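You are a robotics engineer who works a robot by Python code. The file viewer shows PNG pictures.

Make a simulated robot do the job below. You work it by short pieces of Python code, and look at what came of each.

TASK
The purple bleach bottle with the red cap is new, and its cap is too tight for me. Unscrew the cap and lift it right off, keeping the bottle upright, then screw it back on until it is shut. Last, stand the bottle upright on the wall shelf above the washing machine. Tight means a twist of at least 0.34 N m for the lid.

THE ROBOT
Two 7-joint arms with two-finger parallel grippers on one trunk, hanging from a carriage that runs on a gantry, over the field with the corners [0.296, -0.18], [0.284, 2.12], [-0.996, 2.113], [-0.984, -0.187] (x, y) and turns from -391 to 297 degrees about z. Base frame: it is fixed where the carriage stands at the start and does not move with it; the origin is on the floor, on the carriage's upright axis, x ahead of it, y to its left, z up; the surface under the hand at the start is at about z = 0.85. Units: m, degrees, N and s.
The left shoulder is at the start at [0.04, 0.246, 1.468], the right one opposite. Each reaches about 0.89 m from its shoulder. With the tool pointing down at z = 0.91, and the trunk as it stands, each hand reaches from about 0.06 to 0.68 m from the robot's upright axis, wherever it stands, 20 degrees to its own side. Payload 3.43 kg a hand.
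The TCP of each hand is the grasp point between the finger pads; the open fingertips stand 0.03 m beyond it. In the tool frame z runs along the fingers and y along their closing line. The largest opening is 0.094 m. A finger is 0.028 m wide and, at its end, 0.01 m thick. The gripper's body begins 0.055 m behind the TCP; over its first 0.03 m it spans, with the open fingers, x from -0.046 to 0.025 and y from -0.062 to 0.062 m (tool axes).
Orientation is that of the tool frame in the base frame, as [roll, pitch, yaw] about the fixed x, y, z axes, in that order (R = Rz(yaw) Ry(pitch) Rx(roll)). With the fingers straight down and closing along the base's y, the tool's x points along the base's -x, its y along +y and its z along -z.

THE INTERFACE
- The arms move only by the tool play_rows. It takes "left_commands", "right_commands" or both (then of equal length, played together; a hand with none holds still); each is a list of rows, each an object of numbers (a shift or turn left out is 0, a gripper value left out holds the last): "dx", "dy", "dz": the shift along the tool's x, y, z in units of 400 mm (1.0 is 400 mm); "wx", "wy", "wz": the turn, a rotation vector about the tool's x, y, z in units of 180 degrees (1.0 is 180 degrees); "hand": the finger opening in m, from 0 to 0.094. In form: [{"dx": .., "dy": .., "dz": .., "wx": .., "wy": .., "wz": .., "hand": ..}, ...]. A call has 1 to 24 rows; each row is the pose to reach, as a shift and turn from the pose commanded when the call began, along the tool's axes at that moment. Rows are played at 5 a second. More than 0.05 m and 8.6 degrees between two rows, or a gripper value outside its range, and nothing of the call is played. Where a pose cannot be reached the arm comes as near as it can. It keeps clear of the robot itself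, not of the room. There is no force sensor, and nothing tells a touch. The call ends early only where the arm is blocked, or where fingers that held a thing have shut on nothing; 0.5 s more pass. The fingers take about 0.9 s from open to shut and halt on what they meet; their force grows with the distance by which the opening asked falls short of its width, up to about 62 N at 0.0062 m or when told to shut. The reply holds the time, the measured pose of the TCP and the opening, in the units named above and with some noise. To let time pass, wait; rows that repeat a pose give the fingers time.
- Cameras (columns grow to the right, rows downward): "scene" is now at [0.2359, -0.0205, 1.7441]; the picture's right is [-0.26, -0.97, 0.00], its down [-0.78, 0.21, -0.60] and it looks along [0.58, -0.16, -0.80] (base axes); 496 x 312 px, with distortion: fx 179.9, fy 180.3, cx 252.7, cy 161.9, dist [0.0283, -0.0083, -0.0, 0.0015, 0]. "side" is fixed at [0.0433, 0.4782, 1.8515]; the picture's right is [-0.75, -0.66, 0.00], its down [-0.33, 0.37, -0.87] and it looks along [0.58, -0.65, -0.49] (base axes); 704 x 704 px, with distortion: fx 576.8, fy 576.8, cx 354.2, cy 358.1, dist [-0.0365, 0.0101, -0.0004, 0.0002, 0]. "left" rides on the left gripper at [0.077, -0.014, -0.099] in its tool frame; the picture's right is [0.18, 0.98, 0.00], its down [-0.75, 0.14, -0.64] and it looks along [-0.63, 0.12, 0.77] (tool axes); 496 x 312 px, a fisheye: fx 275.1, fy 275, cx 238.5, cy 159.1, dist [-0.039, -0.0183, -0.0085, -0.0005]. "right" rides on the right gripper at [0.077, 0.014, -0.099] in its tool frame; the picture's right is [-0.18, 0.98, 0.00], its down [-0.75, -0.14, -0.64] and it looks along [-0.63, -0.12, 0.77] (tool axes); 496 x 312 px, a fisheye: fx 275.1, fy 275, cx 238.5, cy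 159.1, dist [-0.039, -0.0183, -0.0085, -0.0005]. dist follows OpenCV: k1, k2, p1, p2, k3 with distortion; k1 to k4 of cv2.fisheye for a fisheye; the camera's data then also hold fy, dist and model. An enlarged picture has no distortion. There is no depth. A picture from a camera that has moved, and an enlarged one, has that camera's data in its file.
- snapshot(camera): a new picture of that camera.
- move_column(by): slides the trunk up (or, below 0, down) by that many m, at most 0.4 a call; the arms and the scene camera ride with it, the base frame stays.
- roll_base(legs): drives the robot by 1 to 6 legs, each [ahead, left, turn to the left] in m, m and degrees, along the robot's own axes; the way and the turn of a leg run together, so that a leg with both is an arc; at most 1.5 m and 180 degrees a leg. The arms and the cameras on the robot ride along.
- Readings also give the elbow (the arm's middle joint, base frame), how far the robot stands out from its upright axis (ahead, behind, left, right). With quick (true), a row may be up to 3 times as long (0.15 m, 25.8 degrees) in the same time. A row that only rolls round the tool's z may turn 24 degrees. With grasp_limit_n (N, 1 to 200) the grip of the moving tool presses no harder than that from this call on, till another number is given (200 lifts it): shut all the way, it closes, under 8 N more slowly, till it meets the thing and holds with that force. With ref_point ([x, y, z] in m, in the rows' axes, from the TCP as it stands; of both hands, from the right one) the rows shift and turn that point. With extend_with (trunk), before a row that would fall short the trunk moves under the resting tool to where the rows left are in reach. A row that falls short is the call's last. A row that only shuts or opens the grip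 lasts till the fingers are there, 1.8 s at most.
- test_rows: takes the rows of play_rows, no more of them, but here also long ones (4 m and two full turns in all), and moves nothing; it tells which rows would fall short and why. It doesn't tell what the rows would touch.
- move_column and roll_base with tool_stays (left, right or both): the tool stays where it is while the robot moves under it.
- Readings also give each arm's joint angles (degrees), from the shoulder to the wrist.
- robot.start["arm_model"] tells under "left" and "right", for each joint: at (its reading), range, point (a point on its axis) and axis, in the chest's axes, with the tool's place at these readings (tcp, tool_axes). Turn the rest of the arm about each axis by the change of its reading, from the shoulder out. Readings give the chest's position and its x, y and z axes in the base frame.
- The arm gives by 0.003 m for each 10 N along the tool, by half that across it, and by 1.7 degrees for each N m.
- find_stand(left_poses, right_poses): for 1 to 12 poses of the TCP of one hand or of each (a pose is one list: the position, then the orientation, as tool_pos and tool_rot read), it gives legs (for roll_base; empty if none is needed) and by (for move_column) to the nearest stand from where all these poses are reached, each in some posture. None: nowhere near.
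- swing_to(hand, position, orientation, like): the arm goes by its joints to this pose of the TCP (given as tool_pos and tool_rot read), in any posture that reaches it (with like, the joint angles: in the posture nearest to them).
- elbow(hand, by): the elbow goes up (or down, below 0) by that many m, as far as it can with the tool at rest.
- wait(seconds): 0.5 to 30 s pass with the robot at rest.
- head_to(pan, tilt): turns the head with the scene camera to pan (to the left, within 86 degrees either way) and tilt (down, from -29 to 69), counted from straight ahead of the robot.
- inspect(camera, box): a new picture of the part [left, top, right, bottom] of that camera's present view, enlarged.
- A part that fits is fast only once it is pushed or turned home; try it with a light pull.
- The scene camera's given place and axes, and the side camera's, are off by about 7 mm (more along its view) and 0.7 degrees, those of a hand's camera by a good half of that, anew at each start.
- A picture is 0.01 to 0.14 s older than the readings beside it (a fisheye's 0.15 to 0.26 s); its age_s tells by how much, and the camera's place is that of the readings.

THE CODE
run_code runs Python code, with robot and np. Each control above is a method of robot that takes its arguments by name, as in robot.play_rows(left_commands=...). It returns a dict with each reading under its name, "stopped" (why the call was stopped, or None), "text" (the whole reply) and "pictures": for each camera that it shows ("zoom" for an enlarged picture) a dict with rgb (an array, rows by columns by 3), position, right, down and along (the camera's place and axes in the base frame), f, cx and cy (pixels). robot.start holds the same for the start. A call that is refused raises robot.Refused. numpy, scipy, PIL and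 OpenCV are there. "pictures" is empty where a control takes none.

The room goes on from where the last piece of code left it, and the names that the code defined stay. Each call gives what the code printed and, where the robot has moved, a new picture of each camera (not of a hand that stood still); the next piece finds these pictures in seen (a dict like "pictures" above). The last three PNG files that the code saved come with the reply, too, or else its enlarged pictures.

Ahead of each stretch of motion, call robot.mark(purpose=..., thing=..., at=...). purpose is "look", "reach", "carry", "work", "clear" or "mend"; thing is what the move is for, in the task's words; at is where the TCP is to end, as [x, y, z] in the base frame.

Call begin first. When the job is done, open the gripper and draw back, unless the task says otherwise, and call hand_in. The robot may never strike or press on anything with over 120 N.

Request:
begin()

```text
The code runs in /workdir/runs/start0.
t: 0.0
left_tool_pos: [0.565, 0.1503, 1.0002]
left_tool_rot: [-180.0, 0.0, -179.9]
left_finger_gap: 0.0941
left_joint angles: [24.7, -4.6, -7.1, 72.3, -8.9, -97.5, 17.2]
left_elbow: [0.2091, 0.215, 1.1761]
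right_tool_pos: [0.4949, -0.3181, 1.0001]
right_tool_rot: [-179.9, -0.1, 180.0]
right_finger_gap: 0.094
right_joint angles: [15.7, -3.5, 22.5, 87.4, -40.7, -104.0, 18.9]
right_elbow: [0.1588, -0.2376, 1.1492]
trunk travel left (down, up): [-0.781, 0.0]
robot x, y, heading: [-0.0023, 0.0011, 0.0]
stands out: [0.613, 0.094, 0.308, 0.393]
chest position: [0.0007, 0.0012, 1.4682]
chest axes: [[1.0, 0.0, 0.0], [0.0, 1.0, 0.0], [0.0, 0.0, 1.0]]
head pan, tilt: [-15.1, 53.4]
at 0 s; pictures: scene, right, left, side
```

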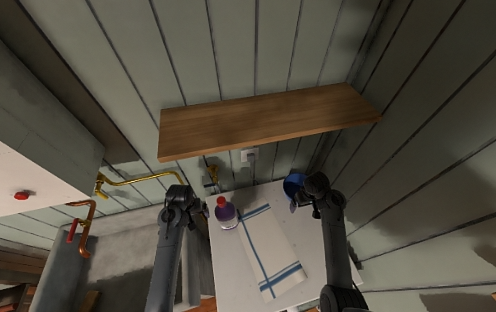

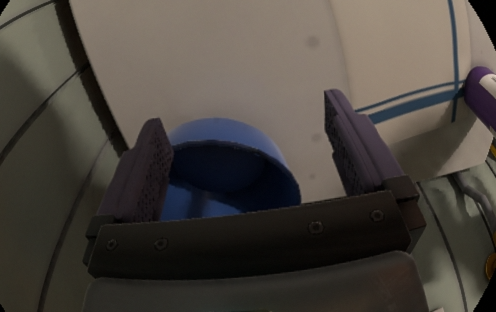

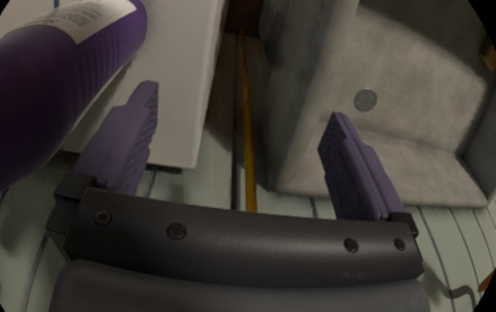

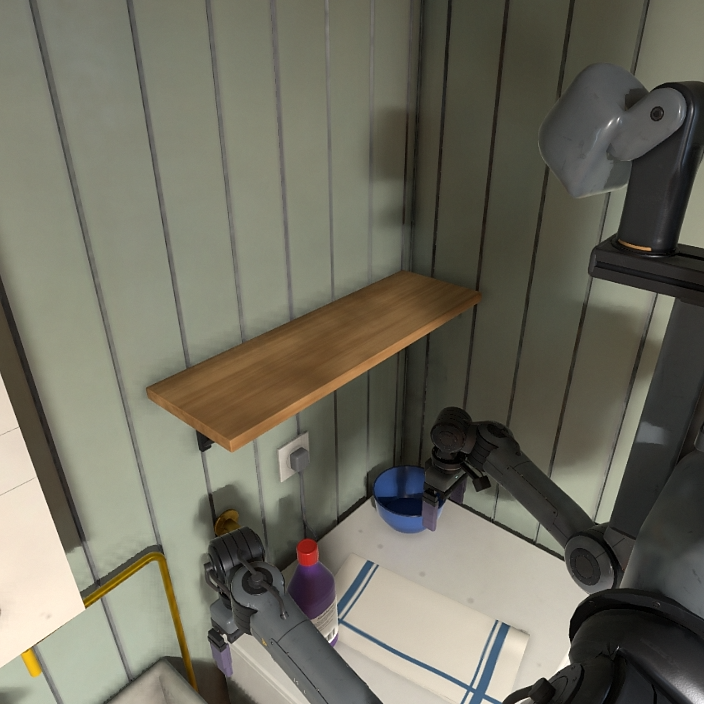

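```python
import json
s=robot.start
print(s.keys())
for k,v in s.items():
    if k not in('pictures','text'): print(k,v)
for k,p in s['pictures'].items():
    print(k,{a:b for a,b in p.items() if a!='rgb'})
r1=robot.inspect(camera='side',box=[240,510,400,670])
r2=robot.inspect(camera='scene',box=[190,175,270,245])
for r in (r1,r2):
    print({a:(b if a!='rgb' else b.shape) for a,b in r['pictures']['zoom'].items()})
```

```text
dict_keys(['stopped', 'text', 't', 'left_tool_pos', 'left_tool_rot', 'left_finger_gap', 'left_joint angles', 'left_elbow', 'right_tool_pos', 'right_tool_rot', 'right_finger_gap', 'right_joint angles', 'right_elbow', 'trunk travel left (down, up)', 'robot x, y, heading', 'stands out', 'chest position', 'chest axes', 'head pan, tilt', 'pictures', 'arm_model'])
stopped None
t 0.0
left_tool_pos [0.565, 0.1503, 1.0002]
left_tool_rot [-180.0, 0.0, -179.9]
left_finger_gap 0.0941
left_joint angles [24.7, -4.6, -7.1, 72.3, -8.9, -97.5, 17.2]
left_elbow [0.2091, 0.215, 1.1761]
right_tool_pos [0.4949, -0.3181, 1.0001]
right_tool_rot [-179.9, -0.1, 180.0]
right_finger_gap 0.094
right_joint angles [15.7, -3.5, 22.5, 87.4, -40.7, -104.0, 18.9]
right_elbow [0.1588, -0.2376, 1.1492]
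trunk travel left (down, up) [-0.781, 0.0]
robot x, y, heading [-0.0023, 0.0011, 0.0]
stands out [0.613, 0.094, 0.308, 0.393]
chest position [0.0007, 0.0012, 1.4682]
chest axes [[1.0, 0.0, 0.0], [0.0, 1.0, 0.0], [0.0, 0.0, 1.0]]
head pan, tilt [-15.1, 53.4]
arm_model {'left': {'at': [24.7, -4.58, -7.13, 72.32, -8.86, -97.48, 17.17], 'range': [[-66.0, 170.0], [-23.0, 147.0], [-147.0, 147.0], [2.0, 144.0], [-84.0, 84.0], [-115.0, 115.0], [-172.0, 172.0]], 'point': [[0.04, 0.1732, 0.0], [0.04, 0.2462, 0.0], [0.0823, 0.2381, -0.092], [0.2092, 0.2153, -0.2936], [0.4908, 0.1738, -0.2882], [0.5649, 0.151, -0.278], [0.5649, 0.151, -0.333]], 'axis': [[0.0, -1.0, 0.0], [0.9085, 0.0, 0.4178], [-0.4165, 0.0798, 0.9056], [-0.1459, -0.9891, 0.0201], [-0.1243, 0.0384, 0.9915], [-0.2953, -0.9554, 0.0], [0.0, 0.0, 1.0]], 'slides': [False, False, False, False, False, False, False], 'tcp': [0.5649, 0.151, -0.468], 'tool_axes': [[-1.0, 0.0, 0.0], [0.0, 1.0, 0.0], [0.0, 0.0, -1.0]]}, 'right': {'at': [15.69, -3.49, 22.51, 87.39, -40.69, -103.99, 18.87], 'range': [[-66.0, 170.0], [-23.0, 147.0], [-147.0, 147.0], [2.0, 144.0], [-84.0, 84.0], [-115.0, 115.0], [-172.0, 172.0]], 'point': [[0.04, -0.1732, 0.0], [0.04, -0.2462, 0.0], [0.0674, -0.24, -0.0977], [0.1594, -0.2375, -0.3184], [0.4233, -0.3423, -0.2969], [0.4951, -0.3178, -0.278], [0.4951, -0.3178, -0.333]], 'axis': [[0.0, -1.0, 0.0], [-0.9628, 0.0, -0.2704], [0.2699, 0.0608, -0.961], [-0.3534, -0.9221, -0.1576], [0.2288, 0.0782, -0.9703], [0.3235, -0.9462, 0.0001], [0.0001, 0.0, -1.0]], 'slides': [False, False, False, False, False, False, False], 'tcp': [0.4951, -0.3178, -0.468], 'tool_axes': [[-1.0, 0.0, -0.0001], [0.0, 1.0, 0.0], [0.0001, 0.0, -1.0]]}}
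scene {'position': array([ 0.2359, -0.0205,  1.7441]), 'right': array([-0.2603, -0.9655,  0.    ]), 'down': array([-0.7752,  0.209 , -0.5962]), 'along': array([ 0.5756, -0.1552, -0.8028]), 'f': 179.9, 'cx': 252.7, 'cy': 161.9, 'fy': 180.3, 'dist': array([ 0.0283, -0.0083, -0.    ,  0.0015,  0.    ]), 'model': 'radial', 'age_s': 0.096}
right {'position': array([ 0.4177, -0.3033,  1.0992]), 'right': array([1.849e-01, 9.828e-01, 9.000e-04]), 'down': array([ 0.7529, -0.1422,  0.6426]), 'along': array([ 0.6317, -0.1181, -0.7663]), 'f': 275.1, 'cx': 238.5, 'cy': 159.1, 'fy': 275.0, 'dist': array([-0.039 , -0.0183, -0.0085, -0.0005]), 'model': 'fisheye', 'age_s': 0.194}
left {'position': array([0.4872, 0.137 , 1.0995]), 'right': array([-1.832e-01,  9.831e-01,  8.000e-04]), 'down': array([0.7539, 0.1398, 0.642 ]), 'along': array([ 0.631 ,  0.1182, -0.7667]), 'f': 275.1, 'cx': 238.5, 'cy': 159.1, 'fy': 275.0, 'dist': array([-0.039 , -0.0183, -0.0085, -0.0005]), 'model': 'fisheye', 'age_s': 0.208}
side {'position': array([0.0433, 0.4782, 1.8515]), 'right': array([-0.749 , -0.6625,  0.    ]), 'down': array([-0.3256,  0.3682, -0.8709]), 'along': array([ 0.577 , -0.6523, -0.4915]), 'f': 576.8, 'cx': 354.2, 'cy': 358.1, 'fy': 576.8, 'dist': array([-0.0365,  0.0101, -0.0004,  0.0002,  0.    ]), 'model': 'radial', 'age_s': 0.093}
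{'position': array([0.0433, 0.4782, 1.8515]), 'right': array([-0.749 , -0.6625,  0.    ]), 'down': array([-0.3256,  0.3682, -0.8709]), 'along': array([ 0.577 , -0.6523, -0.4915]), 'f': 2486.2, 'cx': 501.2, 'cy': -656.7, 'age_s': 0.093, 'rgb': (704, 704, 3)}
{'position': array([ 0.2359, -0.0205,  1.7441]), 'right': array([-0.2603, -0.9655,  0.    ]), 'down': array([-0.7752,  0.209 , -0.5962]), 'along': array([ 0.5756, -0.1552, -0.8028]), 'f': 807.5, 'cx': 349.6, 'cy': -58.7, 'age_s': 0.096, 'rgb': (312, 496, 3)}
at 0 s; pictures: 002_zoom.png, 003_zoom.png
```

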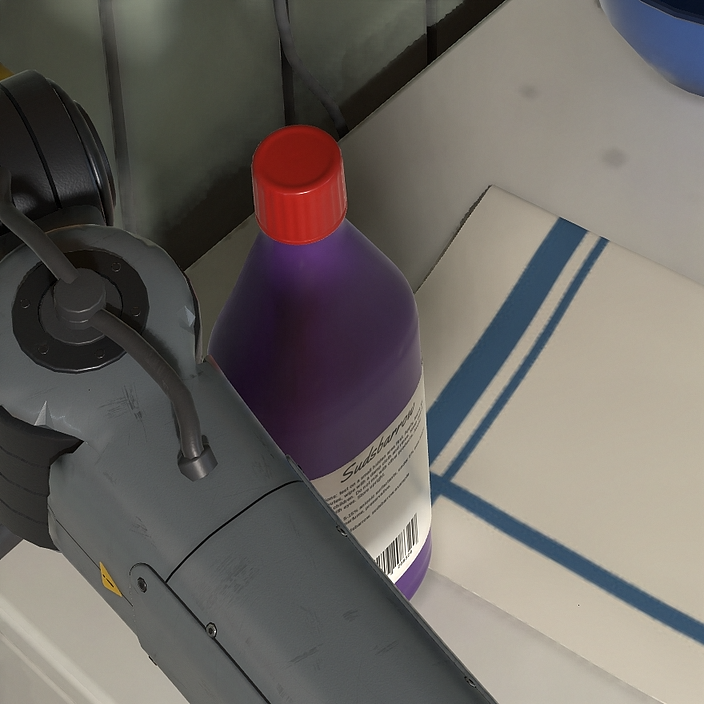

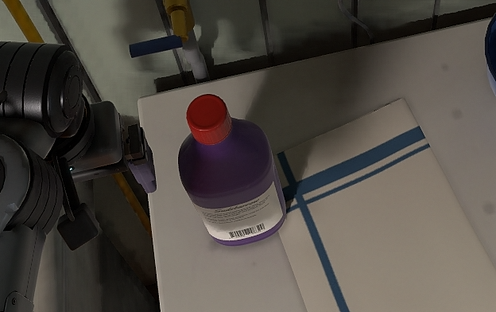

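```python
import cv2
from PIL import Image, ImageDraw
from scipy.spatial.transform import Rotation as Rot
from scipy.optimize import least_squares
np.set_printoptions(precision=4,suppress=True,linewidth=160)
def K(p): return np.array([[p['f'],0,p['cx']],[0,p.get('fy',p['f']),p['cy']],[0,0,1.]])
def CR(p): return np.array([p['right'],p['down'],p['along']],float)
def ray(p,u,v):
    pt=np.array([[[u,v]]],float)
    m=p.get('model')
    if m=='fisheye': x,y=cv2.fisheye.undistortPoints(pt,K(p),np.array(p['dist'],float))[0,0]
    elif m=='radial': x,y=cv2.undistortPoints(pt,K(p),np.array(p['dist'],float))[0,0]
    else: x,y=(u-p['cx'])/p['f'],(v-p['cy'])/p.get('fy',p['f'])
    d=CR(p).T@np.array([x,y,1.]); return np.array(p['position'],float),d/np.linalg.norm(d)
def proj(p,P):
    P=np.atleast_2d(np.array(P,float)); X=(P-np.array(p['position']))@CR(p).T
    m=p.get('model')
    if m=='fisheye': return cv2.fisheye.projectPoints(X[None].copy(),np.zeros(3),np.zeros(3),K(p),np.array(p['dist'],float))[0][0]
    if m=='radial': return cv2.projectPoints(X,np.zeros(3),np.zeros(3),K(p),np.array(p['dist'],float))[0][:,0]
    return X[:,:2]/X[:,2:]*p['f']+[p['cx'],p['cy']]
def tri(*rs):
    A=np.zeros((3,3));b=np.zeros(3)
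    for o,d in rs:
        M=np.eye(3)-np.outer(d,d);A+=M;b+=M@o
    P=np.linalg.solve(A,b)
    return P,[float(np.linalg.norm(np.cross(P-o,d))) for o,d in rs]
def onz(r,z): o,d=r; return o+d*(z-o[2])/d[2]
def zoom(cam,box):
    return robot.inspect(camera=cam,box=box)['pictures']['zoom']
S0=robot.start['pictures']
z1=r1['pictures']['zoom'];z2=r2['pictures']['zoom']
print('cap top',tri(ray(z1,297,158),ray(z2,207,111)))
for n,a,b in [('shelf FL top',(231,439),(157.5,157)),('shelf BL',(147,389),(160.5,109)),('shelf BR',(408,271),(347,83)),('shelf FR',(481,292),(382,115))]:
    print(n,tri(ray(S0['side'],*a),ray(S0['scene'],*b)))
print('towel corner',tri(ray(z1,492,185),ray(z2,403,97)))
print('towel cross',tri(ray(z1,441,485),ray(z2,301,200)))
z3=zoom('scene',[205,190,245,235])
z4=zoom('side',[130,250,500,470])
z5=zoom('scene',[140,70,400,175])
```

```text
cap top (array([0.5522, 0.0205, 1.1063]), [0.0010375343692770088, 0.001037534369277113])
shelf FL top (array([0.5626, 0.1345, 1.3921]), [0.0011848279431880657, 0.0011848279431880893])
shelf BL (array([0.766 , 0.1362, 1.3848]), [0.001851056189999789, 0.0018510561900001237])
shelf BR (array([ 0.7629, -0.5226,  1.38  ]), [0.005068691658760057, 0.005068691658760044])
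shelf FR (array([ 0.5636, -0.506 ,  1.3913]), [0.00591646341862681, 0.005916463418626416])
towel corner (array([ 0.6409, -0.195 ,  0.8438]), [0.0037149630583512994, 0.0037149630583514196])
towel cross (array([ 0.545 , -0.0477,  0.848 ]), [7.939320434710451e-05, 7.939320434732026e-05])
at 0 s; pictures: 004_zoom.png, 005_zoom.png, 006_zoom.png
```

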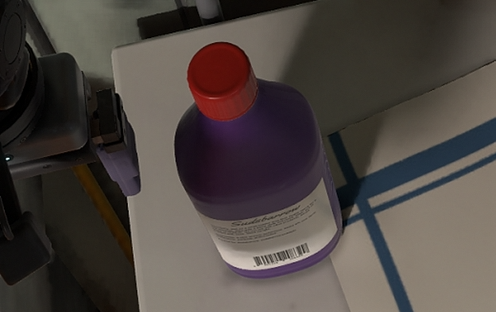

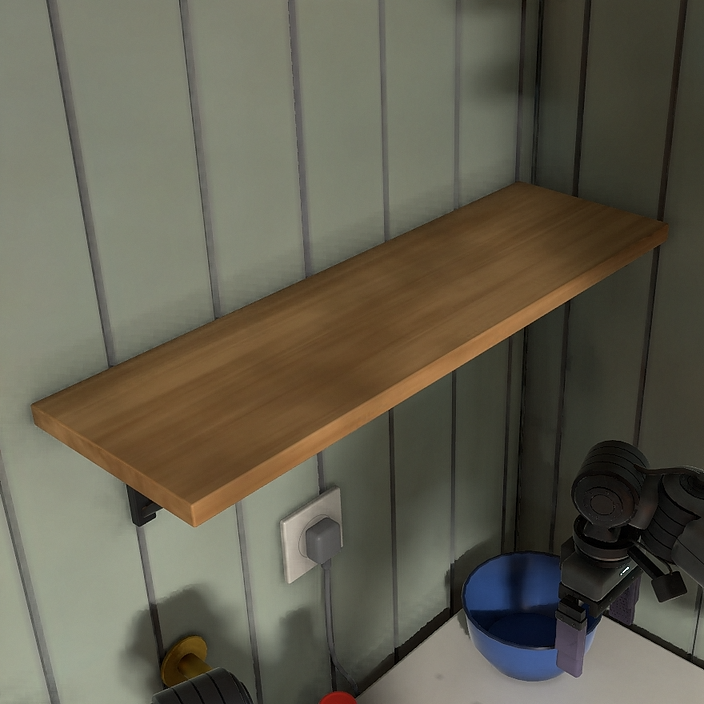

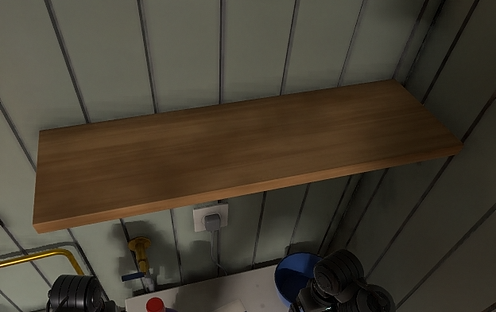

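```python
z6=zoom('left',[0,0,250,200])
z7=zoom('right',[410,30,496,150])
z8=zoom('side',[280,525,345,590])
for z in (z6,z7,z8):print({a:(b if a!='rgb' else b.shape) for a,b in z.items()})
```

```text
{'position': array([0.4872, 0.137 , 1.0995]), 'right': array([-0.1832,  0.9831,  0.0008]), 'down': array([0.7539, 0.1398, 0.642 ]), 'along': array([ 0.631 ,  0.1182, -0.7667]), 'f': 209.2, 'cx': 448.5, 'cy': 448.5, 'age_s': 0.208, 'rgb': (496, 496, 3)}
{'position': array([ 0.4177, -0.3033,  1.0992]), 'right': array([0.1849, 0.9828, 0.0009]), 'down': array([ 0.7529, -0.1422,  0.6426]), 'along': array([ 0.6317, -0.1181, -0.7663]), 'f': 235.6, 'cx': -9.4, 'cy': 505.0, 'age_s': 0.194, 'rgb': (496, 496, 3)}
{'position': array([0.0433, 0.4782, 1.8515]), 'right': array([-0.749 , -0.6625,  0.    ]), 'down': array([-0.3256,  0.3682, -0.8709]), 'along': array([ 0.577 , -0.6523, -0.4915]), 'f': 6157.5, 'cx': 800.1, 'cy': -1788.1, 'age_s': 0.093, 'rgb': (704, 704, 3)}
at 0 s; pictures: 007_zoom.png, 008_zoom.png, 009_zoom.png
```

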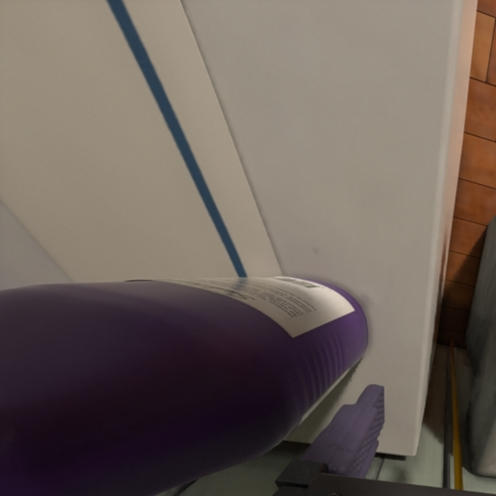

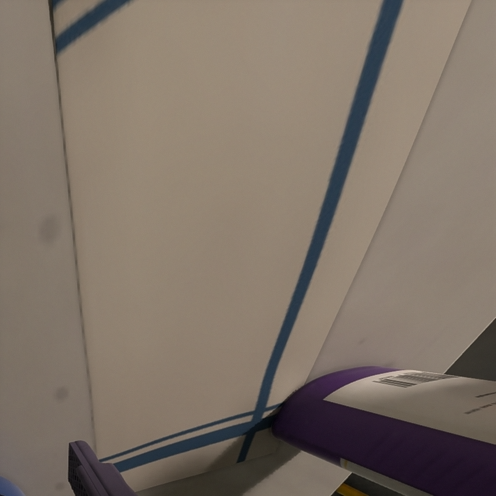

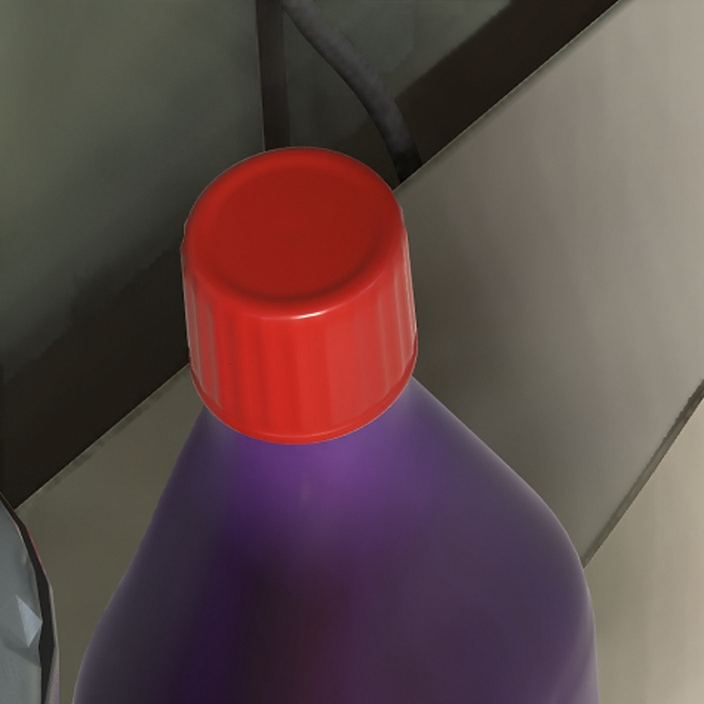

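```python
def plan_img(lines,pts,c=(0.552,0.02),sc=4000,n=800,name='plan.png',polys=()):
    im=Image.new('RGB',(n,n),'white');d=ImageDraw.Draw(im)
    f=lambda P:(n/2-(P[1]-c[1])*sc,n/2-(P[0]-c[0])*sc)
    for k in np.arange(-20,21):
        x=round(c[0],2)+k*0.01;y=round(c[1],2)+k*0.01
        d.line([f((x,-2)),f((x,2))],fill=(225,225,225));d.line([f((-2,y)),f((2,y))],fill=(225,225,225))
        d.text((0,f((x,0))[1]),'%.2f'%x,fill='black');d.text((f((0,y))[0],0),'%.2f'%y,fill='black')
    for (o,dd),col in lines: d.line([f(o),f(o+dd*2)],fill=col)
    for P,col in pts:
        u,v=f(P);d.ellipse([u-3,v-3,u+3,v+3],fill=col)
    for pl,col in polys: d.line([f(P) for P in pl],fill=col)
    im.save(name)
L=[(ray(z3,175,165),'red'),(ray(z3,199,217),'red'),(ray(z3,218,253),'red'),(ray(z3,322,140),'red'),(ray(z3,339,205),'red'),
(ray(z1,424,360),'blue'),(ray(z1,431,520),'blue'),(ray(z1,208,355),'blue'),
(ray(z6,160,280),'green'),(ray(z6,275,277),'green'),(ray(z6,300,423),'green'),(ray(z6,352,369),'green'),
(ray(z7,400,368),'orange'),(ray(z7,490,381),'orange'),(ray(z7,310,453),'orange'),(ray(z7,400,491),'orange')]
pts=[(onz(ray(z3,*q),0.853),'red') for q in [(227,267),(240,275),(260,278),(290,274),(315,264),(331,252),(341,236)]]
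pts+=[(onz(ray(z6,*q),0.853),'green') for q in [(310,279),(340,288),(360,306),(368,330),(365,352)]]
pts+=[(onz(ray(z7,*q),0.853),'orange') for q in [(340,370),(310,382),(285,401),(273,420),(277,437)]]
pts+=[((0.5522,0.0205),'black')]
plan_img(L,pts)
```

```text
at 0 s; pictures: plan.png
```

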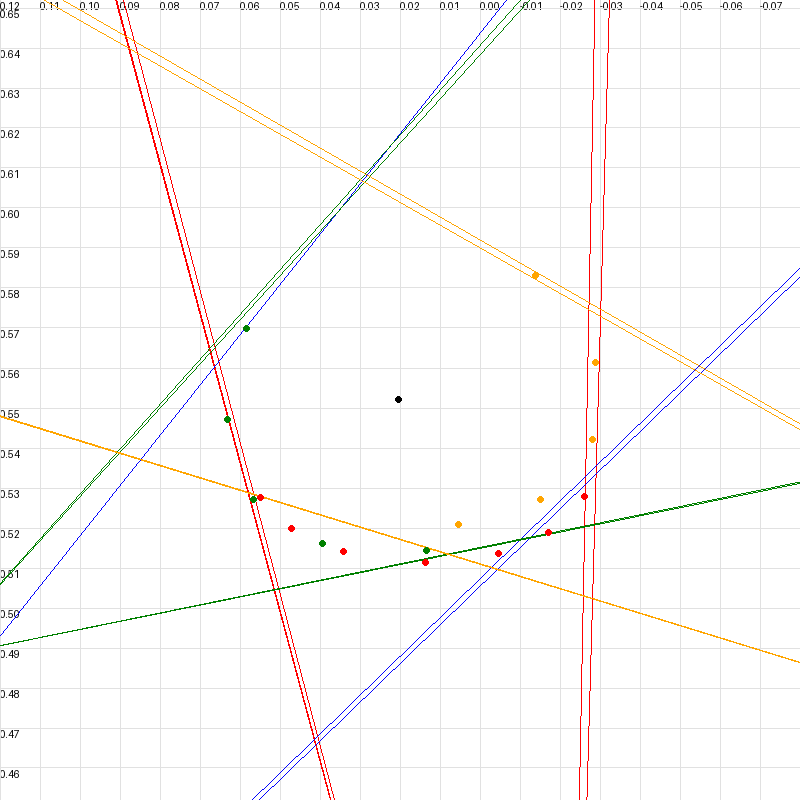

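```python
za=zoom('side',[320,470,554,704])
zb=zoom('scene',[200,175,320,255])
zc=zoom('scene',[205,235,335,312])
def save(p,name,s=2,box=None,gain=1.0):
    im=Image.fromarray(np.clip(p['rgb'].astype(float)*gain,0,255).astype(np.uint8))
    if box: im=im.crop(box)
    im.resize((int(im.width*s),int(im.height*s)),Image.BICUBIC).save(name)
save(za,'a.png',1.5);save(zb,'b.png',2,gain=1.4);save(zc,'c.png',2,gain=1.4)
```

```text
at 0 s; pictures: a.png, b.png, c.png
```

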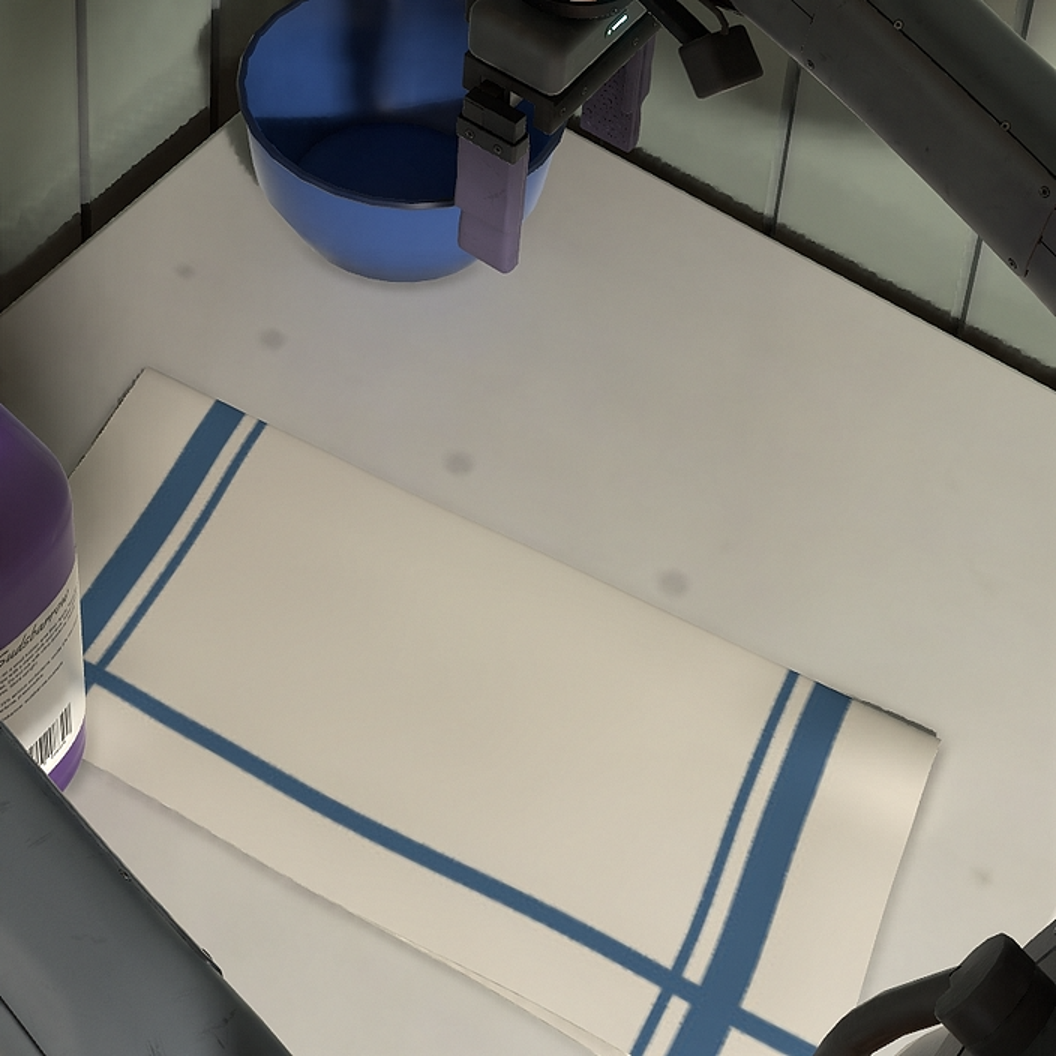

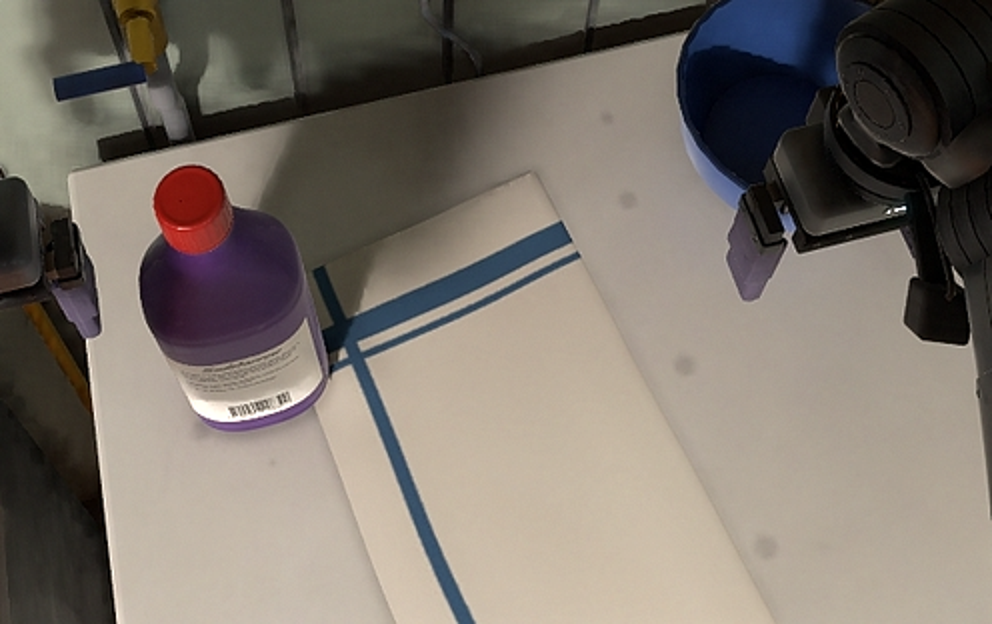

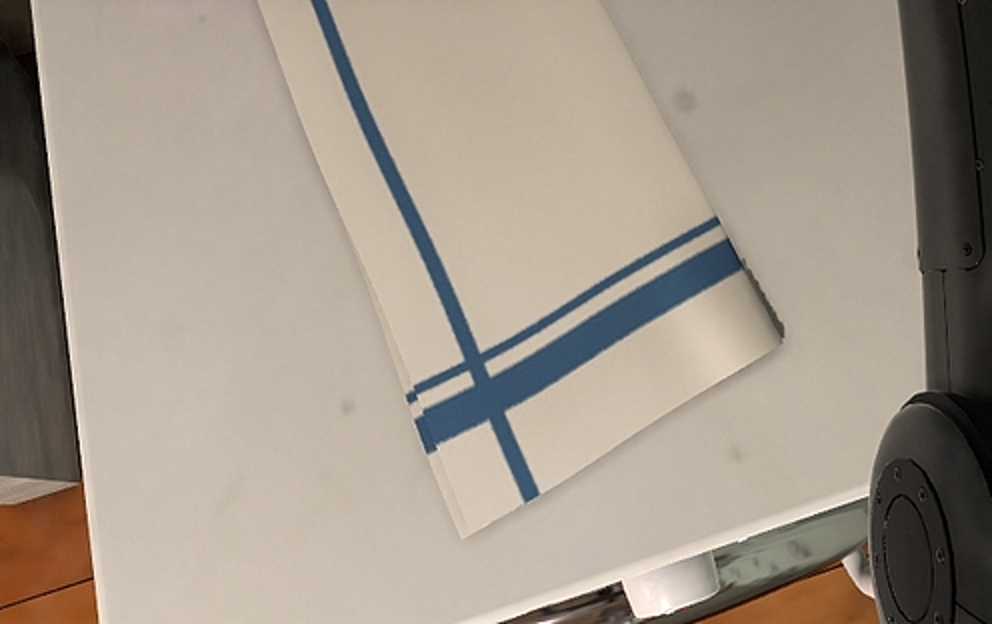

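```python
save(S0['left'],'a.png',2.5,gain=1.5);save(S0['right'],'b.png',2.5,gain=1.5);save(z3,'c.png',2.5,gain=1.6)
```

```text
at 0 s; pictures: a.png, b.png, c.png
```

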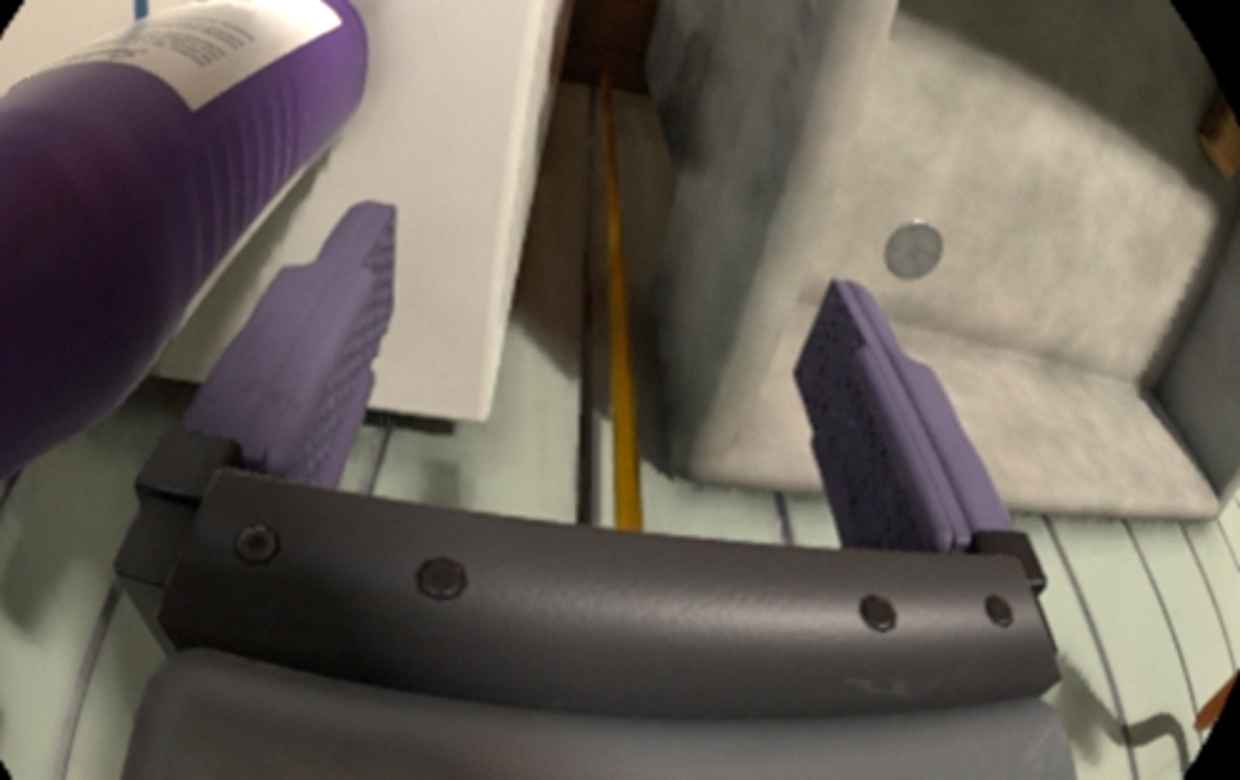

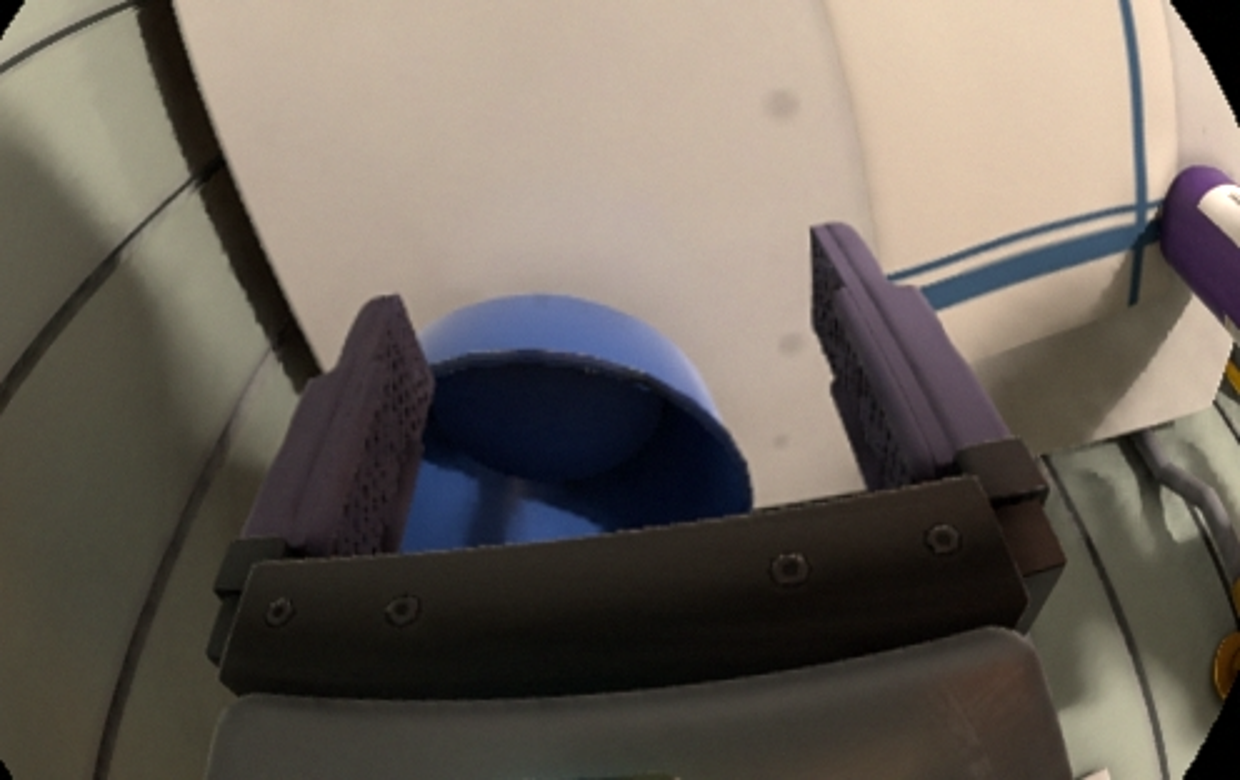

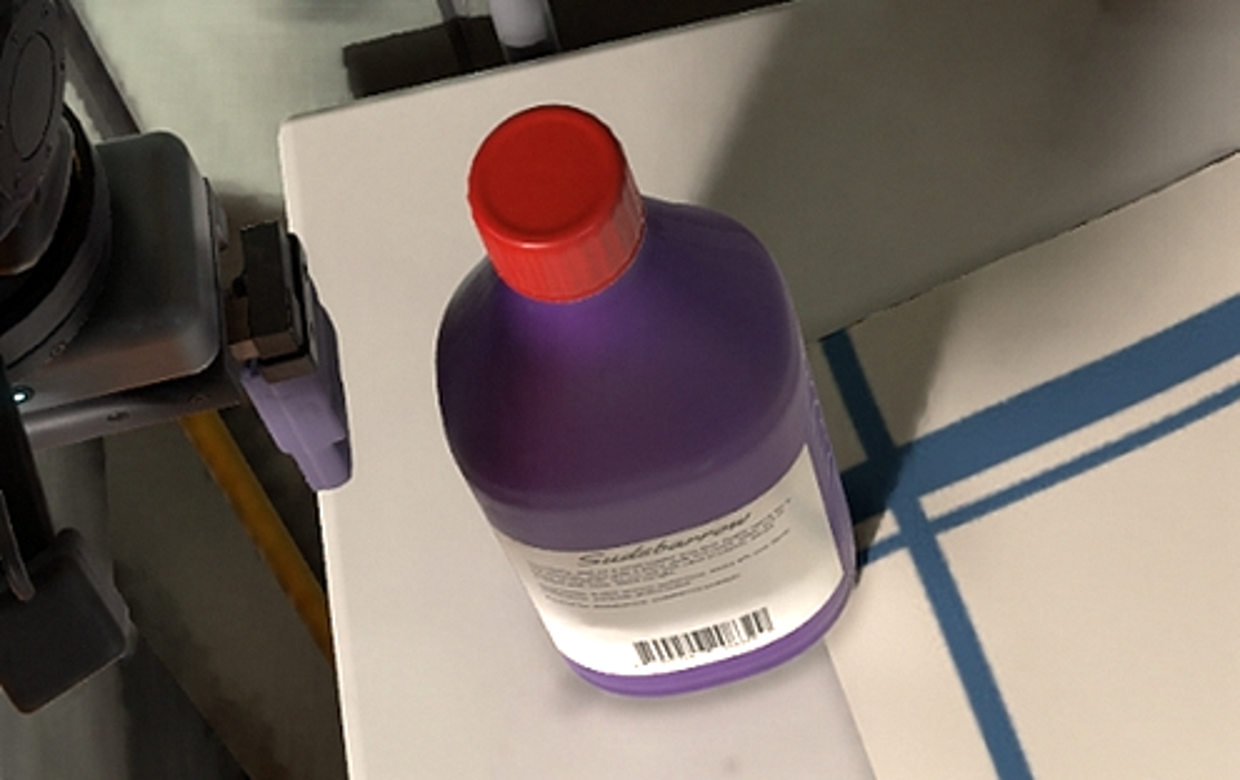

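```python
def U(u,v,s): return ((u+.5)/s-.5,(v+.5)/s-.5)
def Rrpy(r): return Rot.from_euler('xyz',r,degrees=True).as_matrix()
def pose(st,h): return np.array(st[h+'_tool_pos']),Rrpy(st[h+'_tool_rot'])
CAMS=['scene','side','left','right']
def corr(p,c):
    M=CR(p);u,_,vt=np.linalg.svd(M);M=u@vt
    q=dict(p);M2=Rot.from_rotvec(c[:3]).as_matrix()@M
    q['right'],q['down'],q['along']=M2;q['position']=np.array(p['position'])+M.T@c[3:];return q
SL,SR=S0['left'],S0['right']
OBS={
's1':[('side',za,U(184,271,1.5)),('scene',zb,U(607,118,2)),('right',SR,U(781,441,2.5))],
's2':[('side',za,U(272,339,1.5)),('scene',zb,U(627,200,2)),('right',SR,U(791,344,2.5))],
's3':[('side',za,U(458,463,1.5)),('scene',zb,U(684,365,2)),('right',SR,U(781,104,2.5)),('right',z7,(61,394))],
's4':[('side',za,U(673,582,1.5)),('scene',zb,U(766,546,2)),('scene',zc,U(683,100,2)),('right',z7,(50,229))],
's5':[('side',za,U(982,876,1.5)),('scene',zc,U(738,454,2))],
's6':[('scene',zb,U(273,462,2)),('scene',z3,U(731,766,2.5)),('left',z6,(316,250)),('right',SR,U(1203,131,2.5))],
'x1':[('side',za,U(97,676,1.5)),('scene',z3,U(918,535,2.5)),('right',SR,U(1140,208,2.5))],
'x2':[('side',za,U(673,984,1.5)),('scene',zc,U(475,363,2))],
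't1':[('side',za,U(146,368,1.5)),('scene',zb,U(532,172,2))],
't2':[('side',za,U(939,739,1.5)),('scene',zc,U(782,342,2))],
'e1':[('scene',z3,U(834,336,2.5)),('right',SR,U(1133,304,2.5))],
'mBL':[('scene',z3,U(279,122,2.5)),('left',SL,U(488,421,2.5)),('right',SR,U(1213,405,2.5))],
'cap':[('side',z8,(293,230)),('scene',z3,U(547,174,2.5))],
'hFL':[('side',z4,(192,503)),('scene',z5,(33,224))],
'hBL':[('side',z4,(32,405)),('scene',z5,(40,130))],
'hBR':[('side',z4,(520,182)),('scene',z5,(394,80))],
'hFR':[('side',z4,(668,224)),('scene',z5,(463,144))],
}
PL0,PR0=pose(robot.start,'left'),pose(robot.start,'right')
# tool-fixed marks: g=[xs,zs,y1,y2, tipx,tipz]
TOBS=[('left',SL,U(257,543,2.5),PL0,lambda g:(g[0],-g[3],g[1])),('left',SL,U(441,578,2.5),PL0,lambda g:(g[0],-g[2],g[1])),
('left',SL,U(878,612,2.5),PL0,lambda g:(g[0],g[2],g[1])),('left',SL,U(999,610,2.5),PL0,lambda g:(g[0],g[3],g[1])),
('right',SR,U(279,611,2.5),PR0,lambda g:(g[0],-g[3],g[1])),('right',SR,U(402,610,2.5),PR0,lambda g:(g[0],-g[2],g[1])),
('right',SR,U(789,569,2.5),PR0,lambda g:(g[0],g[2],g[1])),('right',SR,U(942,539,2.5),PR0,lambda g:(g[0],g[3],g[1])),
('left',SL,U(395,206,2.5),PL0,lambda g:(g[4],-.047,g[5])),('left',SL,U(834,280,2.5),PL0,lambda g:(g[4],.047,g[5])),('left',SL,U(795,374,2.5),PL0,lambda g:(-g[4],.047,g[5])),
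('right',SR,U(399,294,2.5),PR0,lambda g:(g[4],-.047,g[5])),('right',SR,U(811,227,2.5),PR0,lambda g:(g[4],.047,g[5])),('right',SR,U(435,381,2.5),PR0,lambda g:(-g[4],-.047,g[5])),
('side',za,U(518,266,1.5),PR0,lambda g:(g[4],.047,g[5])),('scene',zb,U(759,296,2),PR0,lambda g:(g[4],.047,g[5])),
('scene',z3,U(313,490,2.5),PL0,lambda g:(g[4],-.047,g[5])),
]
def bundle(verbose=True):
    names=list(OBS)
    P0=np.array([tri(*[ray(p,*uv) for c,p,uv in OBS[n]])[0] for n in names])
    g0=np.array([0.025,-0.062,0.03,0.052,0.013,0.03]);gs=np.array([.002,.005,.01,.01,.001,.001])
    x0=np.r_[np.zeros(24),g0,0.85,1.39,P0.ravel()]
    sig={'scene':.0012,'side':.0006,'left':.004,'right':.004}
    def res(x,show=False):
        C=dict(zip(CAMS,x[:24].reshape(4,6)));g=x[24:30];zt,zs=x[30:32];P=dict(zip(names,x[32:].reshape(-1,3)));r=[]
        for c in CAMS:
            k=1 if c in('scene','side') else .6
            r+=list(C[c][:3]/np.radians(.5*k))+list(C[c][3:]/(np.array([.004,.004,.007])*k))
        r+=list((g-g0)/gs)+[(zt-.85)/.004]
        for n in names:
            for c,p,uv in OBS[n]:
                e=(proj(corr(p,C[c]),P[n])[0]-uv)/p['f']/sig[c];r+=list(e)
                if show and np.abs(e).max()>1.5:print(n,c,e)
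            if n[0]=='s': r.append((P[n][2]-zt)/.0003)
            if n[0]=='h': r.append((P[n][2]-zs)/.0007)
        for c,p,uv,(t,R),fn in TOBS:
            e=(proj(corr(p,C[c]),t+R@np.array(fn(g)))[0]-uv)/p['f']/max(sig[c],.0015);r+=list(e)
            if show and np.abs(e).max()>1.5:print('tool',c,uv,e)
        return np.array(r)
    o=least_squares(res,x0,loss='soft_l1',f_scale=2,x_scale=.01);x=o.x
    res(x,verbose)
    C=dict(zip(CAMS,x[:24].reshape(4,6)));P=dict(zip(names,x[32:].reshape(-1,3)))
    sd=np.sqrt(np.diag(np.linalg.inv(o.jac.T@o.jac)))
    if verbose:
        for c in CAMS: print(c,np.degrees(C[c][:3]),C[c][3:]*1000)
        print('g',x[24:30],'ztop',x[30],sd[30],'shelf',x[31],sd[31],'cost',o.cost)
        for i,n in enumerate(names): print(n,P[n],sd[32+3*i:35+3*i])
    return C,P,x[24:32]
CC,PP,GG=bundle()
```

```text
tool side (345.1666666666667, 177.16666666666666) [ 0.1922 -1.5788]
scene [-0.445   0.3474  0.7411] [-1.2722  0.9082 -3.0731]
side [-0.0227 -0.2377 -0.5734] [-0.7588 -1.5454 -2.2505]
left [-0.0213  0.1771  0.0432] [-3.8637  0.2906  4.5973]
right [ 0.1175 -0.0575 -0.0298] [-3.6846 -2.0301 -5.7355]
g [ 0.0243 -0.0625  0.021   0.0383  0.0132  0.0298] ztop 0.8468948350966817 0.0015775274013806533 shelf 1.3986233201166351 0.001956599011823483 cost 17.49626140109176
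s1 [ 0.6715 -0.255   0.8469] [0.0014 0.001  0.0016]
s2 [ 0.6078 -0.2491  0.8469] [0.0012 0.0009 0.0016]
s3 [ 0.4914 -0.2477  0.8469] [0.0009 0.0007 0.0016]
s4 [ 0.378  -0.2564  0.847 ] [0.0008 0.0007 0.0016]
s5 [ 0.2082 -0.2177  0.8469] [0.001  0.0012 0.0016]
s6 [0.4966 0.0175 0.8469] [0.0009 0.0008 0.0016]
x1 [ 0.5446 -0.046   0.8509] [0.0013 0.001  0.0022]
x2 [ 0.2809 -0.0949  0.8484] [0.001  0.0013 0.0029]
t1 [ 0.6422 -0.1908  0.8505] [0.0022 0.0019 0.0038]
t2 [ 0.2488 -0.2607  0.8504] [0.001  0.0018 0.0032]
e1 [ 0.6096 -0.0339  0.8495] [0.0019 0.0013 0.0033]
mBL [0.7226 0.121  0.8448] [0.003  0.0012 0.0038]
cap [0.5501 0.0237 1.1144] [0.0015 0.0011 0.0023]
hFL [0.5555 0.1382 1.399 ] [0.002  0.0016 0.0019]
hBL [0.7526 0.1394 1.3983] [0.0024 0.0017 0.002 ]
hBR [ 0.7499 -0.4936  1.3986] [0.0033 0.0028 0.0021]
hFR [ 0.5572 -0.496   1.3986] [0.0027 0.0027 0.002 ]
at 0 s; pictures: none, as the robot has not moved
```

```python
def cr(c,p,u,v): return ray(corr(p,CC[c]),u,v)
E=[('scene',z3,U(446,432,2.5)),('scene',z3,U(493,531,2.5)),('scene',z3,U(550,640,2.5)),('scene',z3,U(800,330,2.5)),('scene',z3,U(845,505,2.5)),
('side',z1,(424,360)),('side',z1,(431,520)),
('left',z6,(160,280)),('left',z6,(275,277)),('left',SL,U(300,187,2.5)),('left',SL,U(190,320,2.5)),
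('right',z7,(400,368)),('right',z7,(490,381)),('right',z7,(310,453)),('right',z7,(400,491))]
col={'scene':'red','side':'blue','left':'green','right':'orange'}
L=[(cr(c,p,*uv),col[c]) for c,p,uv in E]
def sect(x,n=200):
    cx,cy,a,b,psi,e=x;t=np.linspace(0,2*np.pi,n)
    q=np.c_[b*np.sign(np.cos(t))*np.abs(np.cos(t))**(2/e),a*np.sign(np.sin(t))*np.abs(np.sin(t))**(2/e)]
    return q@np.array([[np.cos(psi),np.sin(psi)],[-np.sin(psi),np.cos(psi)]])+[cx,cy]
def res(x):
    Q=sect(x,1000);r=[]
    for (o,d),_ in L:
        n=np.array([-d[1],d[0]]);n/=np.linalg.norm(n)
        if (o[:2]-x[:2])@n<0:n=-n
        r.append(((Q-o[:2])@n).max()/.001)
    return r+list((x[:2]-PP['cap'][:2])/.001)+[(x[5]-3)/.7]
o=least_squares(res,[.55,.023,.045,.035,0,3],x_scale=[.01,.01,.01,.01,.1,1]);BX=o.x;print(BX,np.degrees(BX[4]),np.round(o.fun,1))
pts=[(onz(cr('scene',z3,*U(*q,2.5)),0.853),'red') for q in [(570,668),(600,688),(645,696),(720,684),(790,659),(830,629),(852,588)]]
pts+=[(onz(cr('left',z6,*q),0.853),'green') for q in [(310,279),(340,288),(360,306),(368,330),(365,352)]]
pts+=[(onz(cr('right',z7,*q),0.853),'orange') for q in [(340,370),(310,382),(285,401),(273,420),(277,437)]]
lr,e=tri(cr('scene',z3,*U(843,573,2.5)),cr('right',SR,*U(1197,204,2.5)));print('label BR',lr,e)
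ll=onz(cr('left',SL,*U(343,23,2.5)),lr[2]);print('label BL',ll,np.degrees(np.arctan2(-(ll-lr)[0],(ll-lr)[1])))
b1,e=tri(cr('scene',z3,*U(774,630,2.5)),cr('side',za,*U(72,733,1.5)));print('bar',b1,e)
b0=onz(cr('scene',z3,*U(641,667,2.5)),b1[2]);print(b0,np.degrees(np.arctan2(-(b0-b1)[0],(b0-b1)[1])))
pts+=[(PP['cap'],'black'),(lr,'purple'),(ll,'purple'),(b0,'black'),(b1,'black')]
plan_img(L,pts,polys=[(sect(BX),'black')])
def circ(c,r,n=60,ax=np.eye(3)):
    t=np.linspace(0,2*np.pi,n);return np.array(c)+r*(np.outer(np.cos(t),ax[:,0])+np.outer(np.sin(t),ax[:,1]))
def overlay(c,p,curves,name,s=1,gain=1.,box=None):
    im=Image.fromarray(np.clip(p['rgb'].astype(float)*gain,0,255).astype(np.uint8));off=np.zeros(2)
    if box: im=im.crop(box);off=np.array(box[:2])
    im=im.resize((int(im.width*s),int(im.height*s)),Image.BICUBIC);d=ImageDraw.Draw(im);q=corr(p,CC[c])
    for cv in curves:
        uv=(proj(q,cv)-off+.5)*s-.5
        if len(uv)==1: u,v=uv[0];d.line([u-5,v,u+5,v],fill='lime');d.line([u,v-5,u,v+5],fill='lime')
        else: d.line([tuple(a) for a in uv],fill='lime')
    im.save(name)
cp=PP['cap']
cv=[circ(cp-[0,0,.001],.0168),circ(cp-[0,0,.030],.0175)]+[np.c_[sect(BX),np.full(200,z)] for z in(.853,.96,1.01)]
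overlay('side',z8,cv,'a.png');overlay('scene',z3,cv,'b.png',2.5,1.5)
```

```text
[ 0.5512  0.0195  0.0438  0.0337 -0.0243  3.1239] -1.390470470783706 [-0.1  0.5  2.6  0.9 -2.5 -0.  -0.8  0.2 -0.  -0.3 -0.7  0.3  0.  -0.8  0.9  1.2 -4.2  0.2]
label BR [ 0.5295 -0.0224  0.8778] [0.0007267863008295634, 0.000726786300829367]
label BL [0.5301 0.0571 0.8778] -0.46821708958300023
bar [ 0.517  -0.0013  0.8856] [0.00010080401122377872, 0.00010080401122369474]
[0.5162 0.0352 0.8856] 1.2242604954452312
at 0 s; pictures: plan.png, a.png, b.png
```

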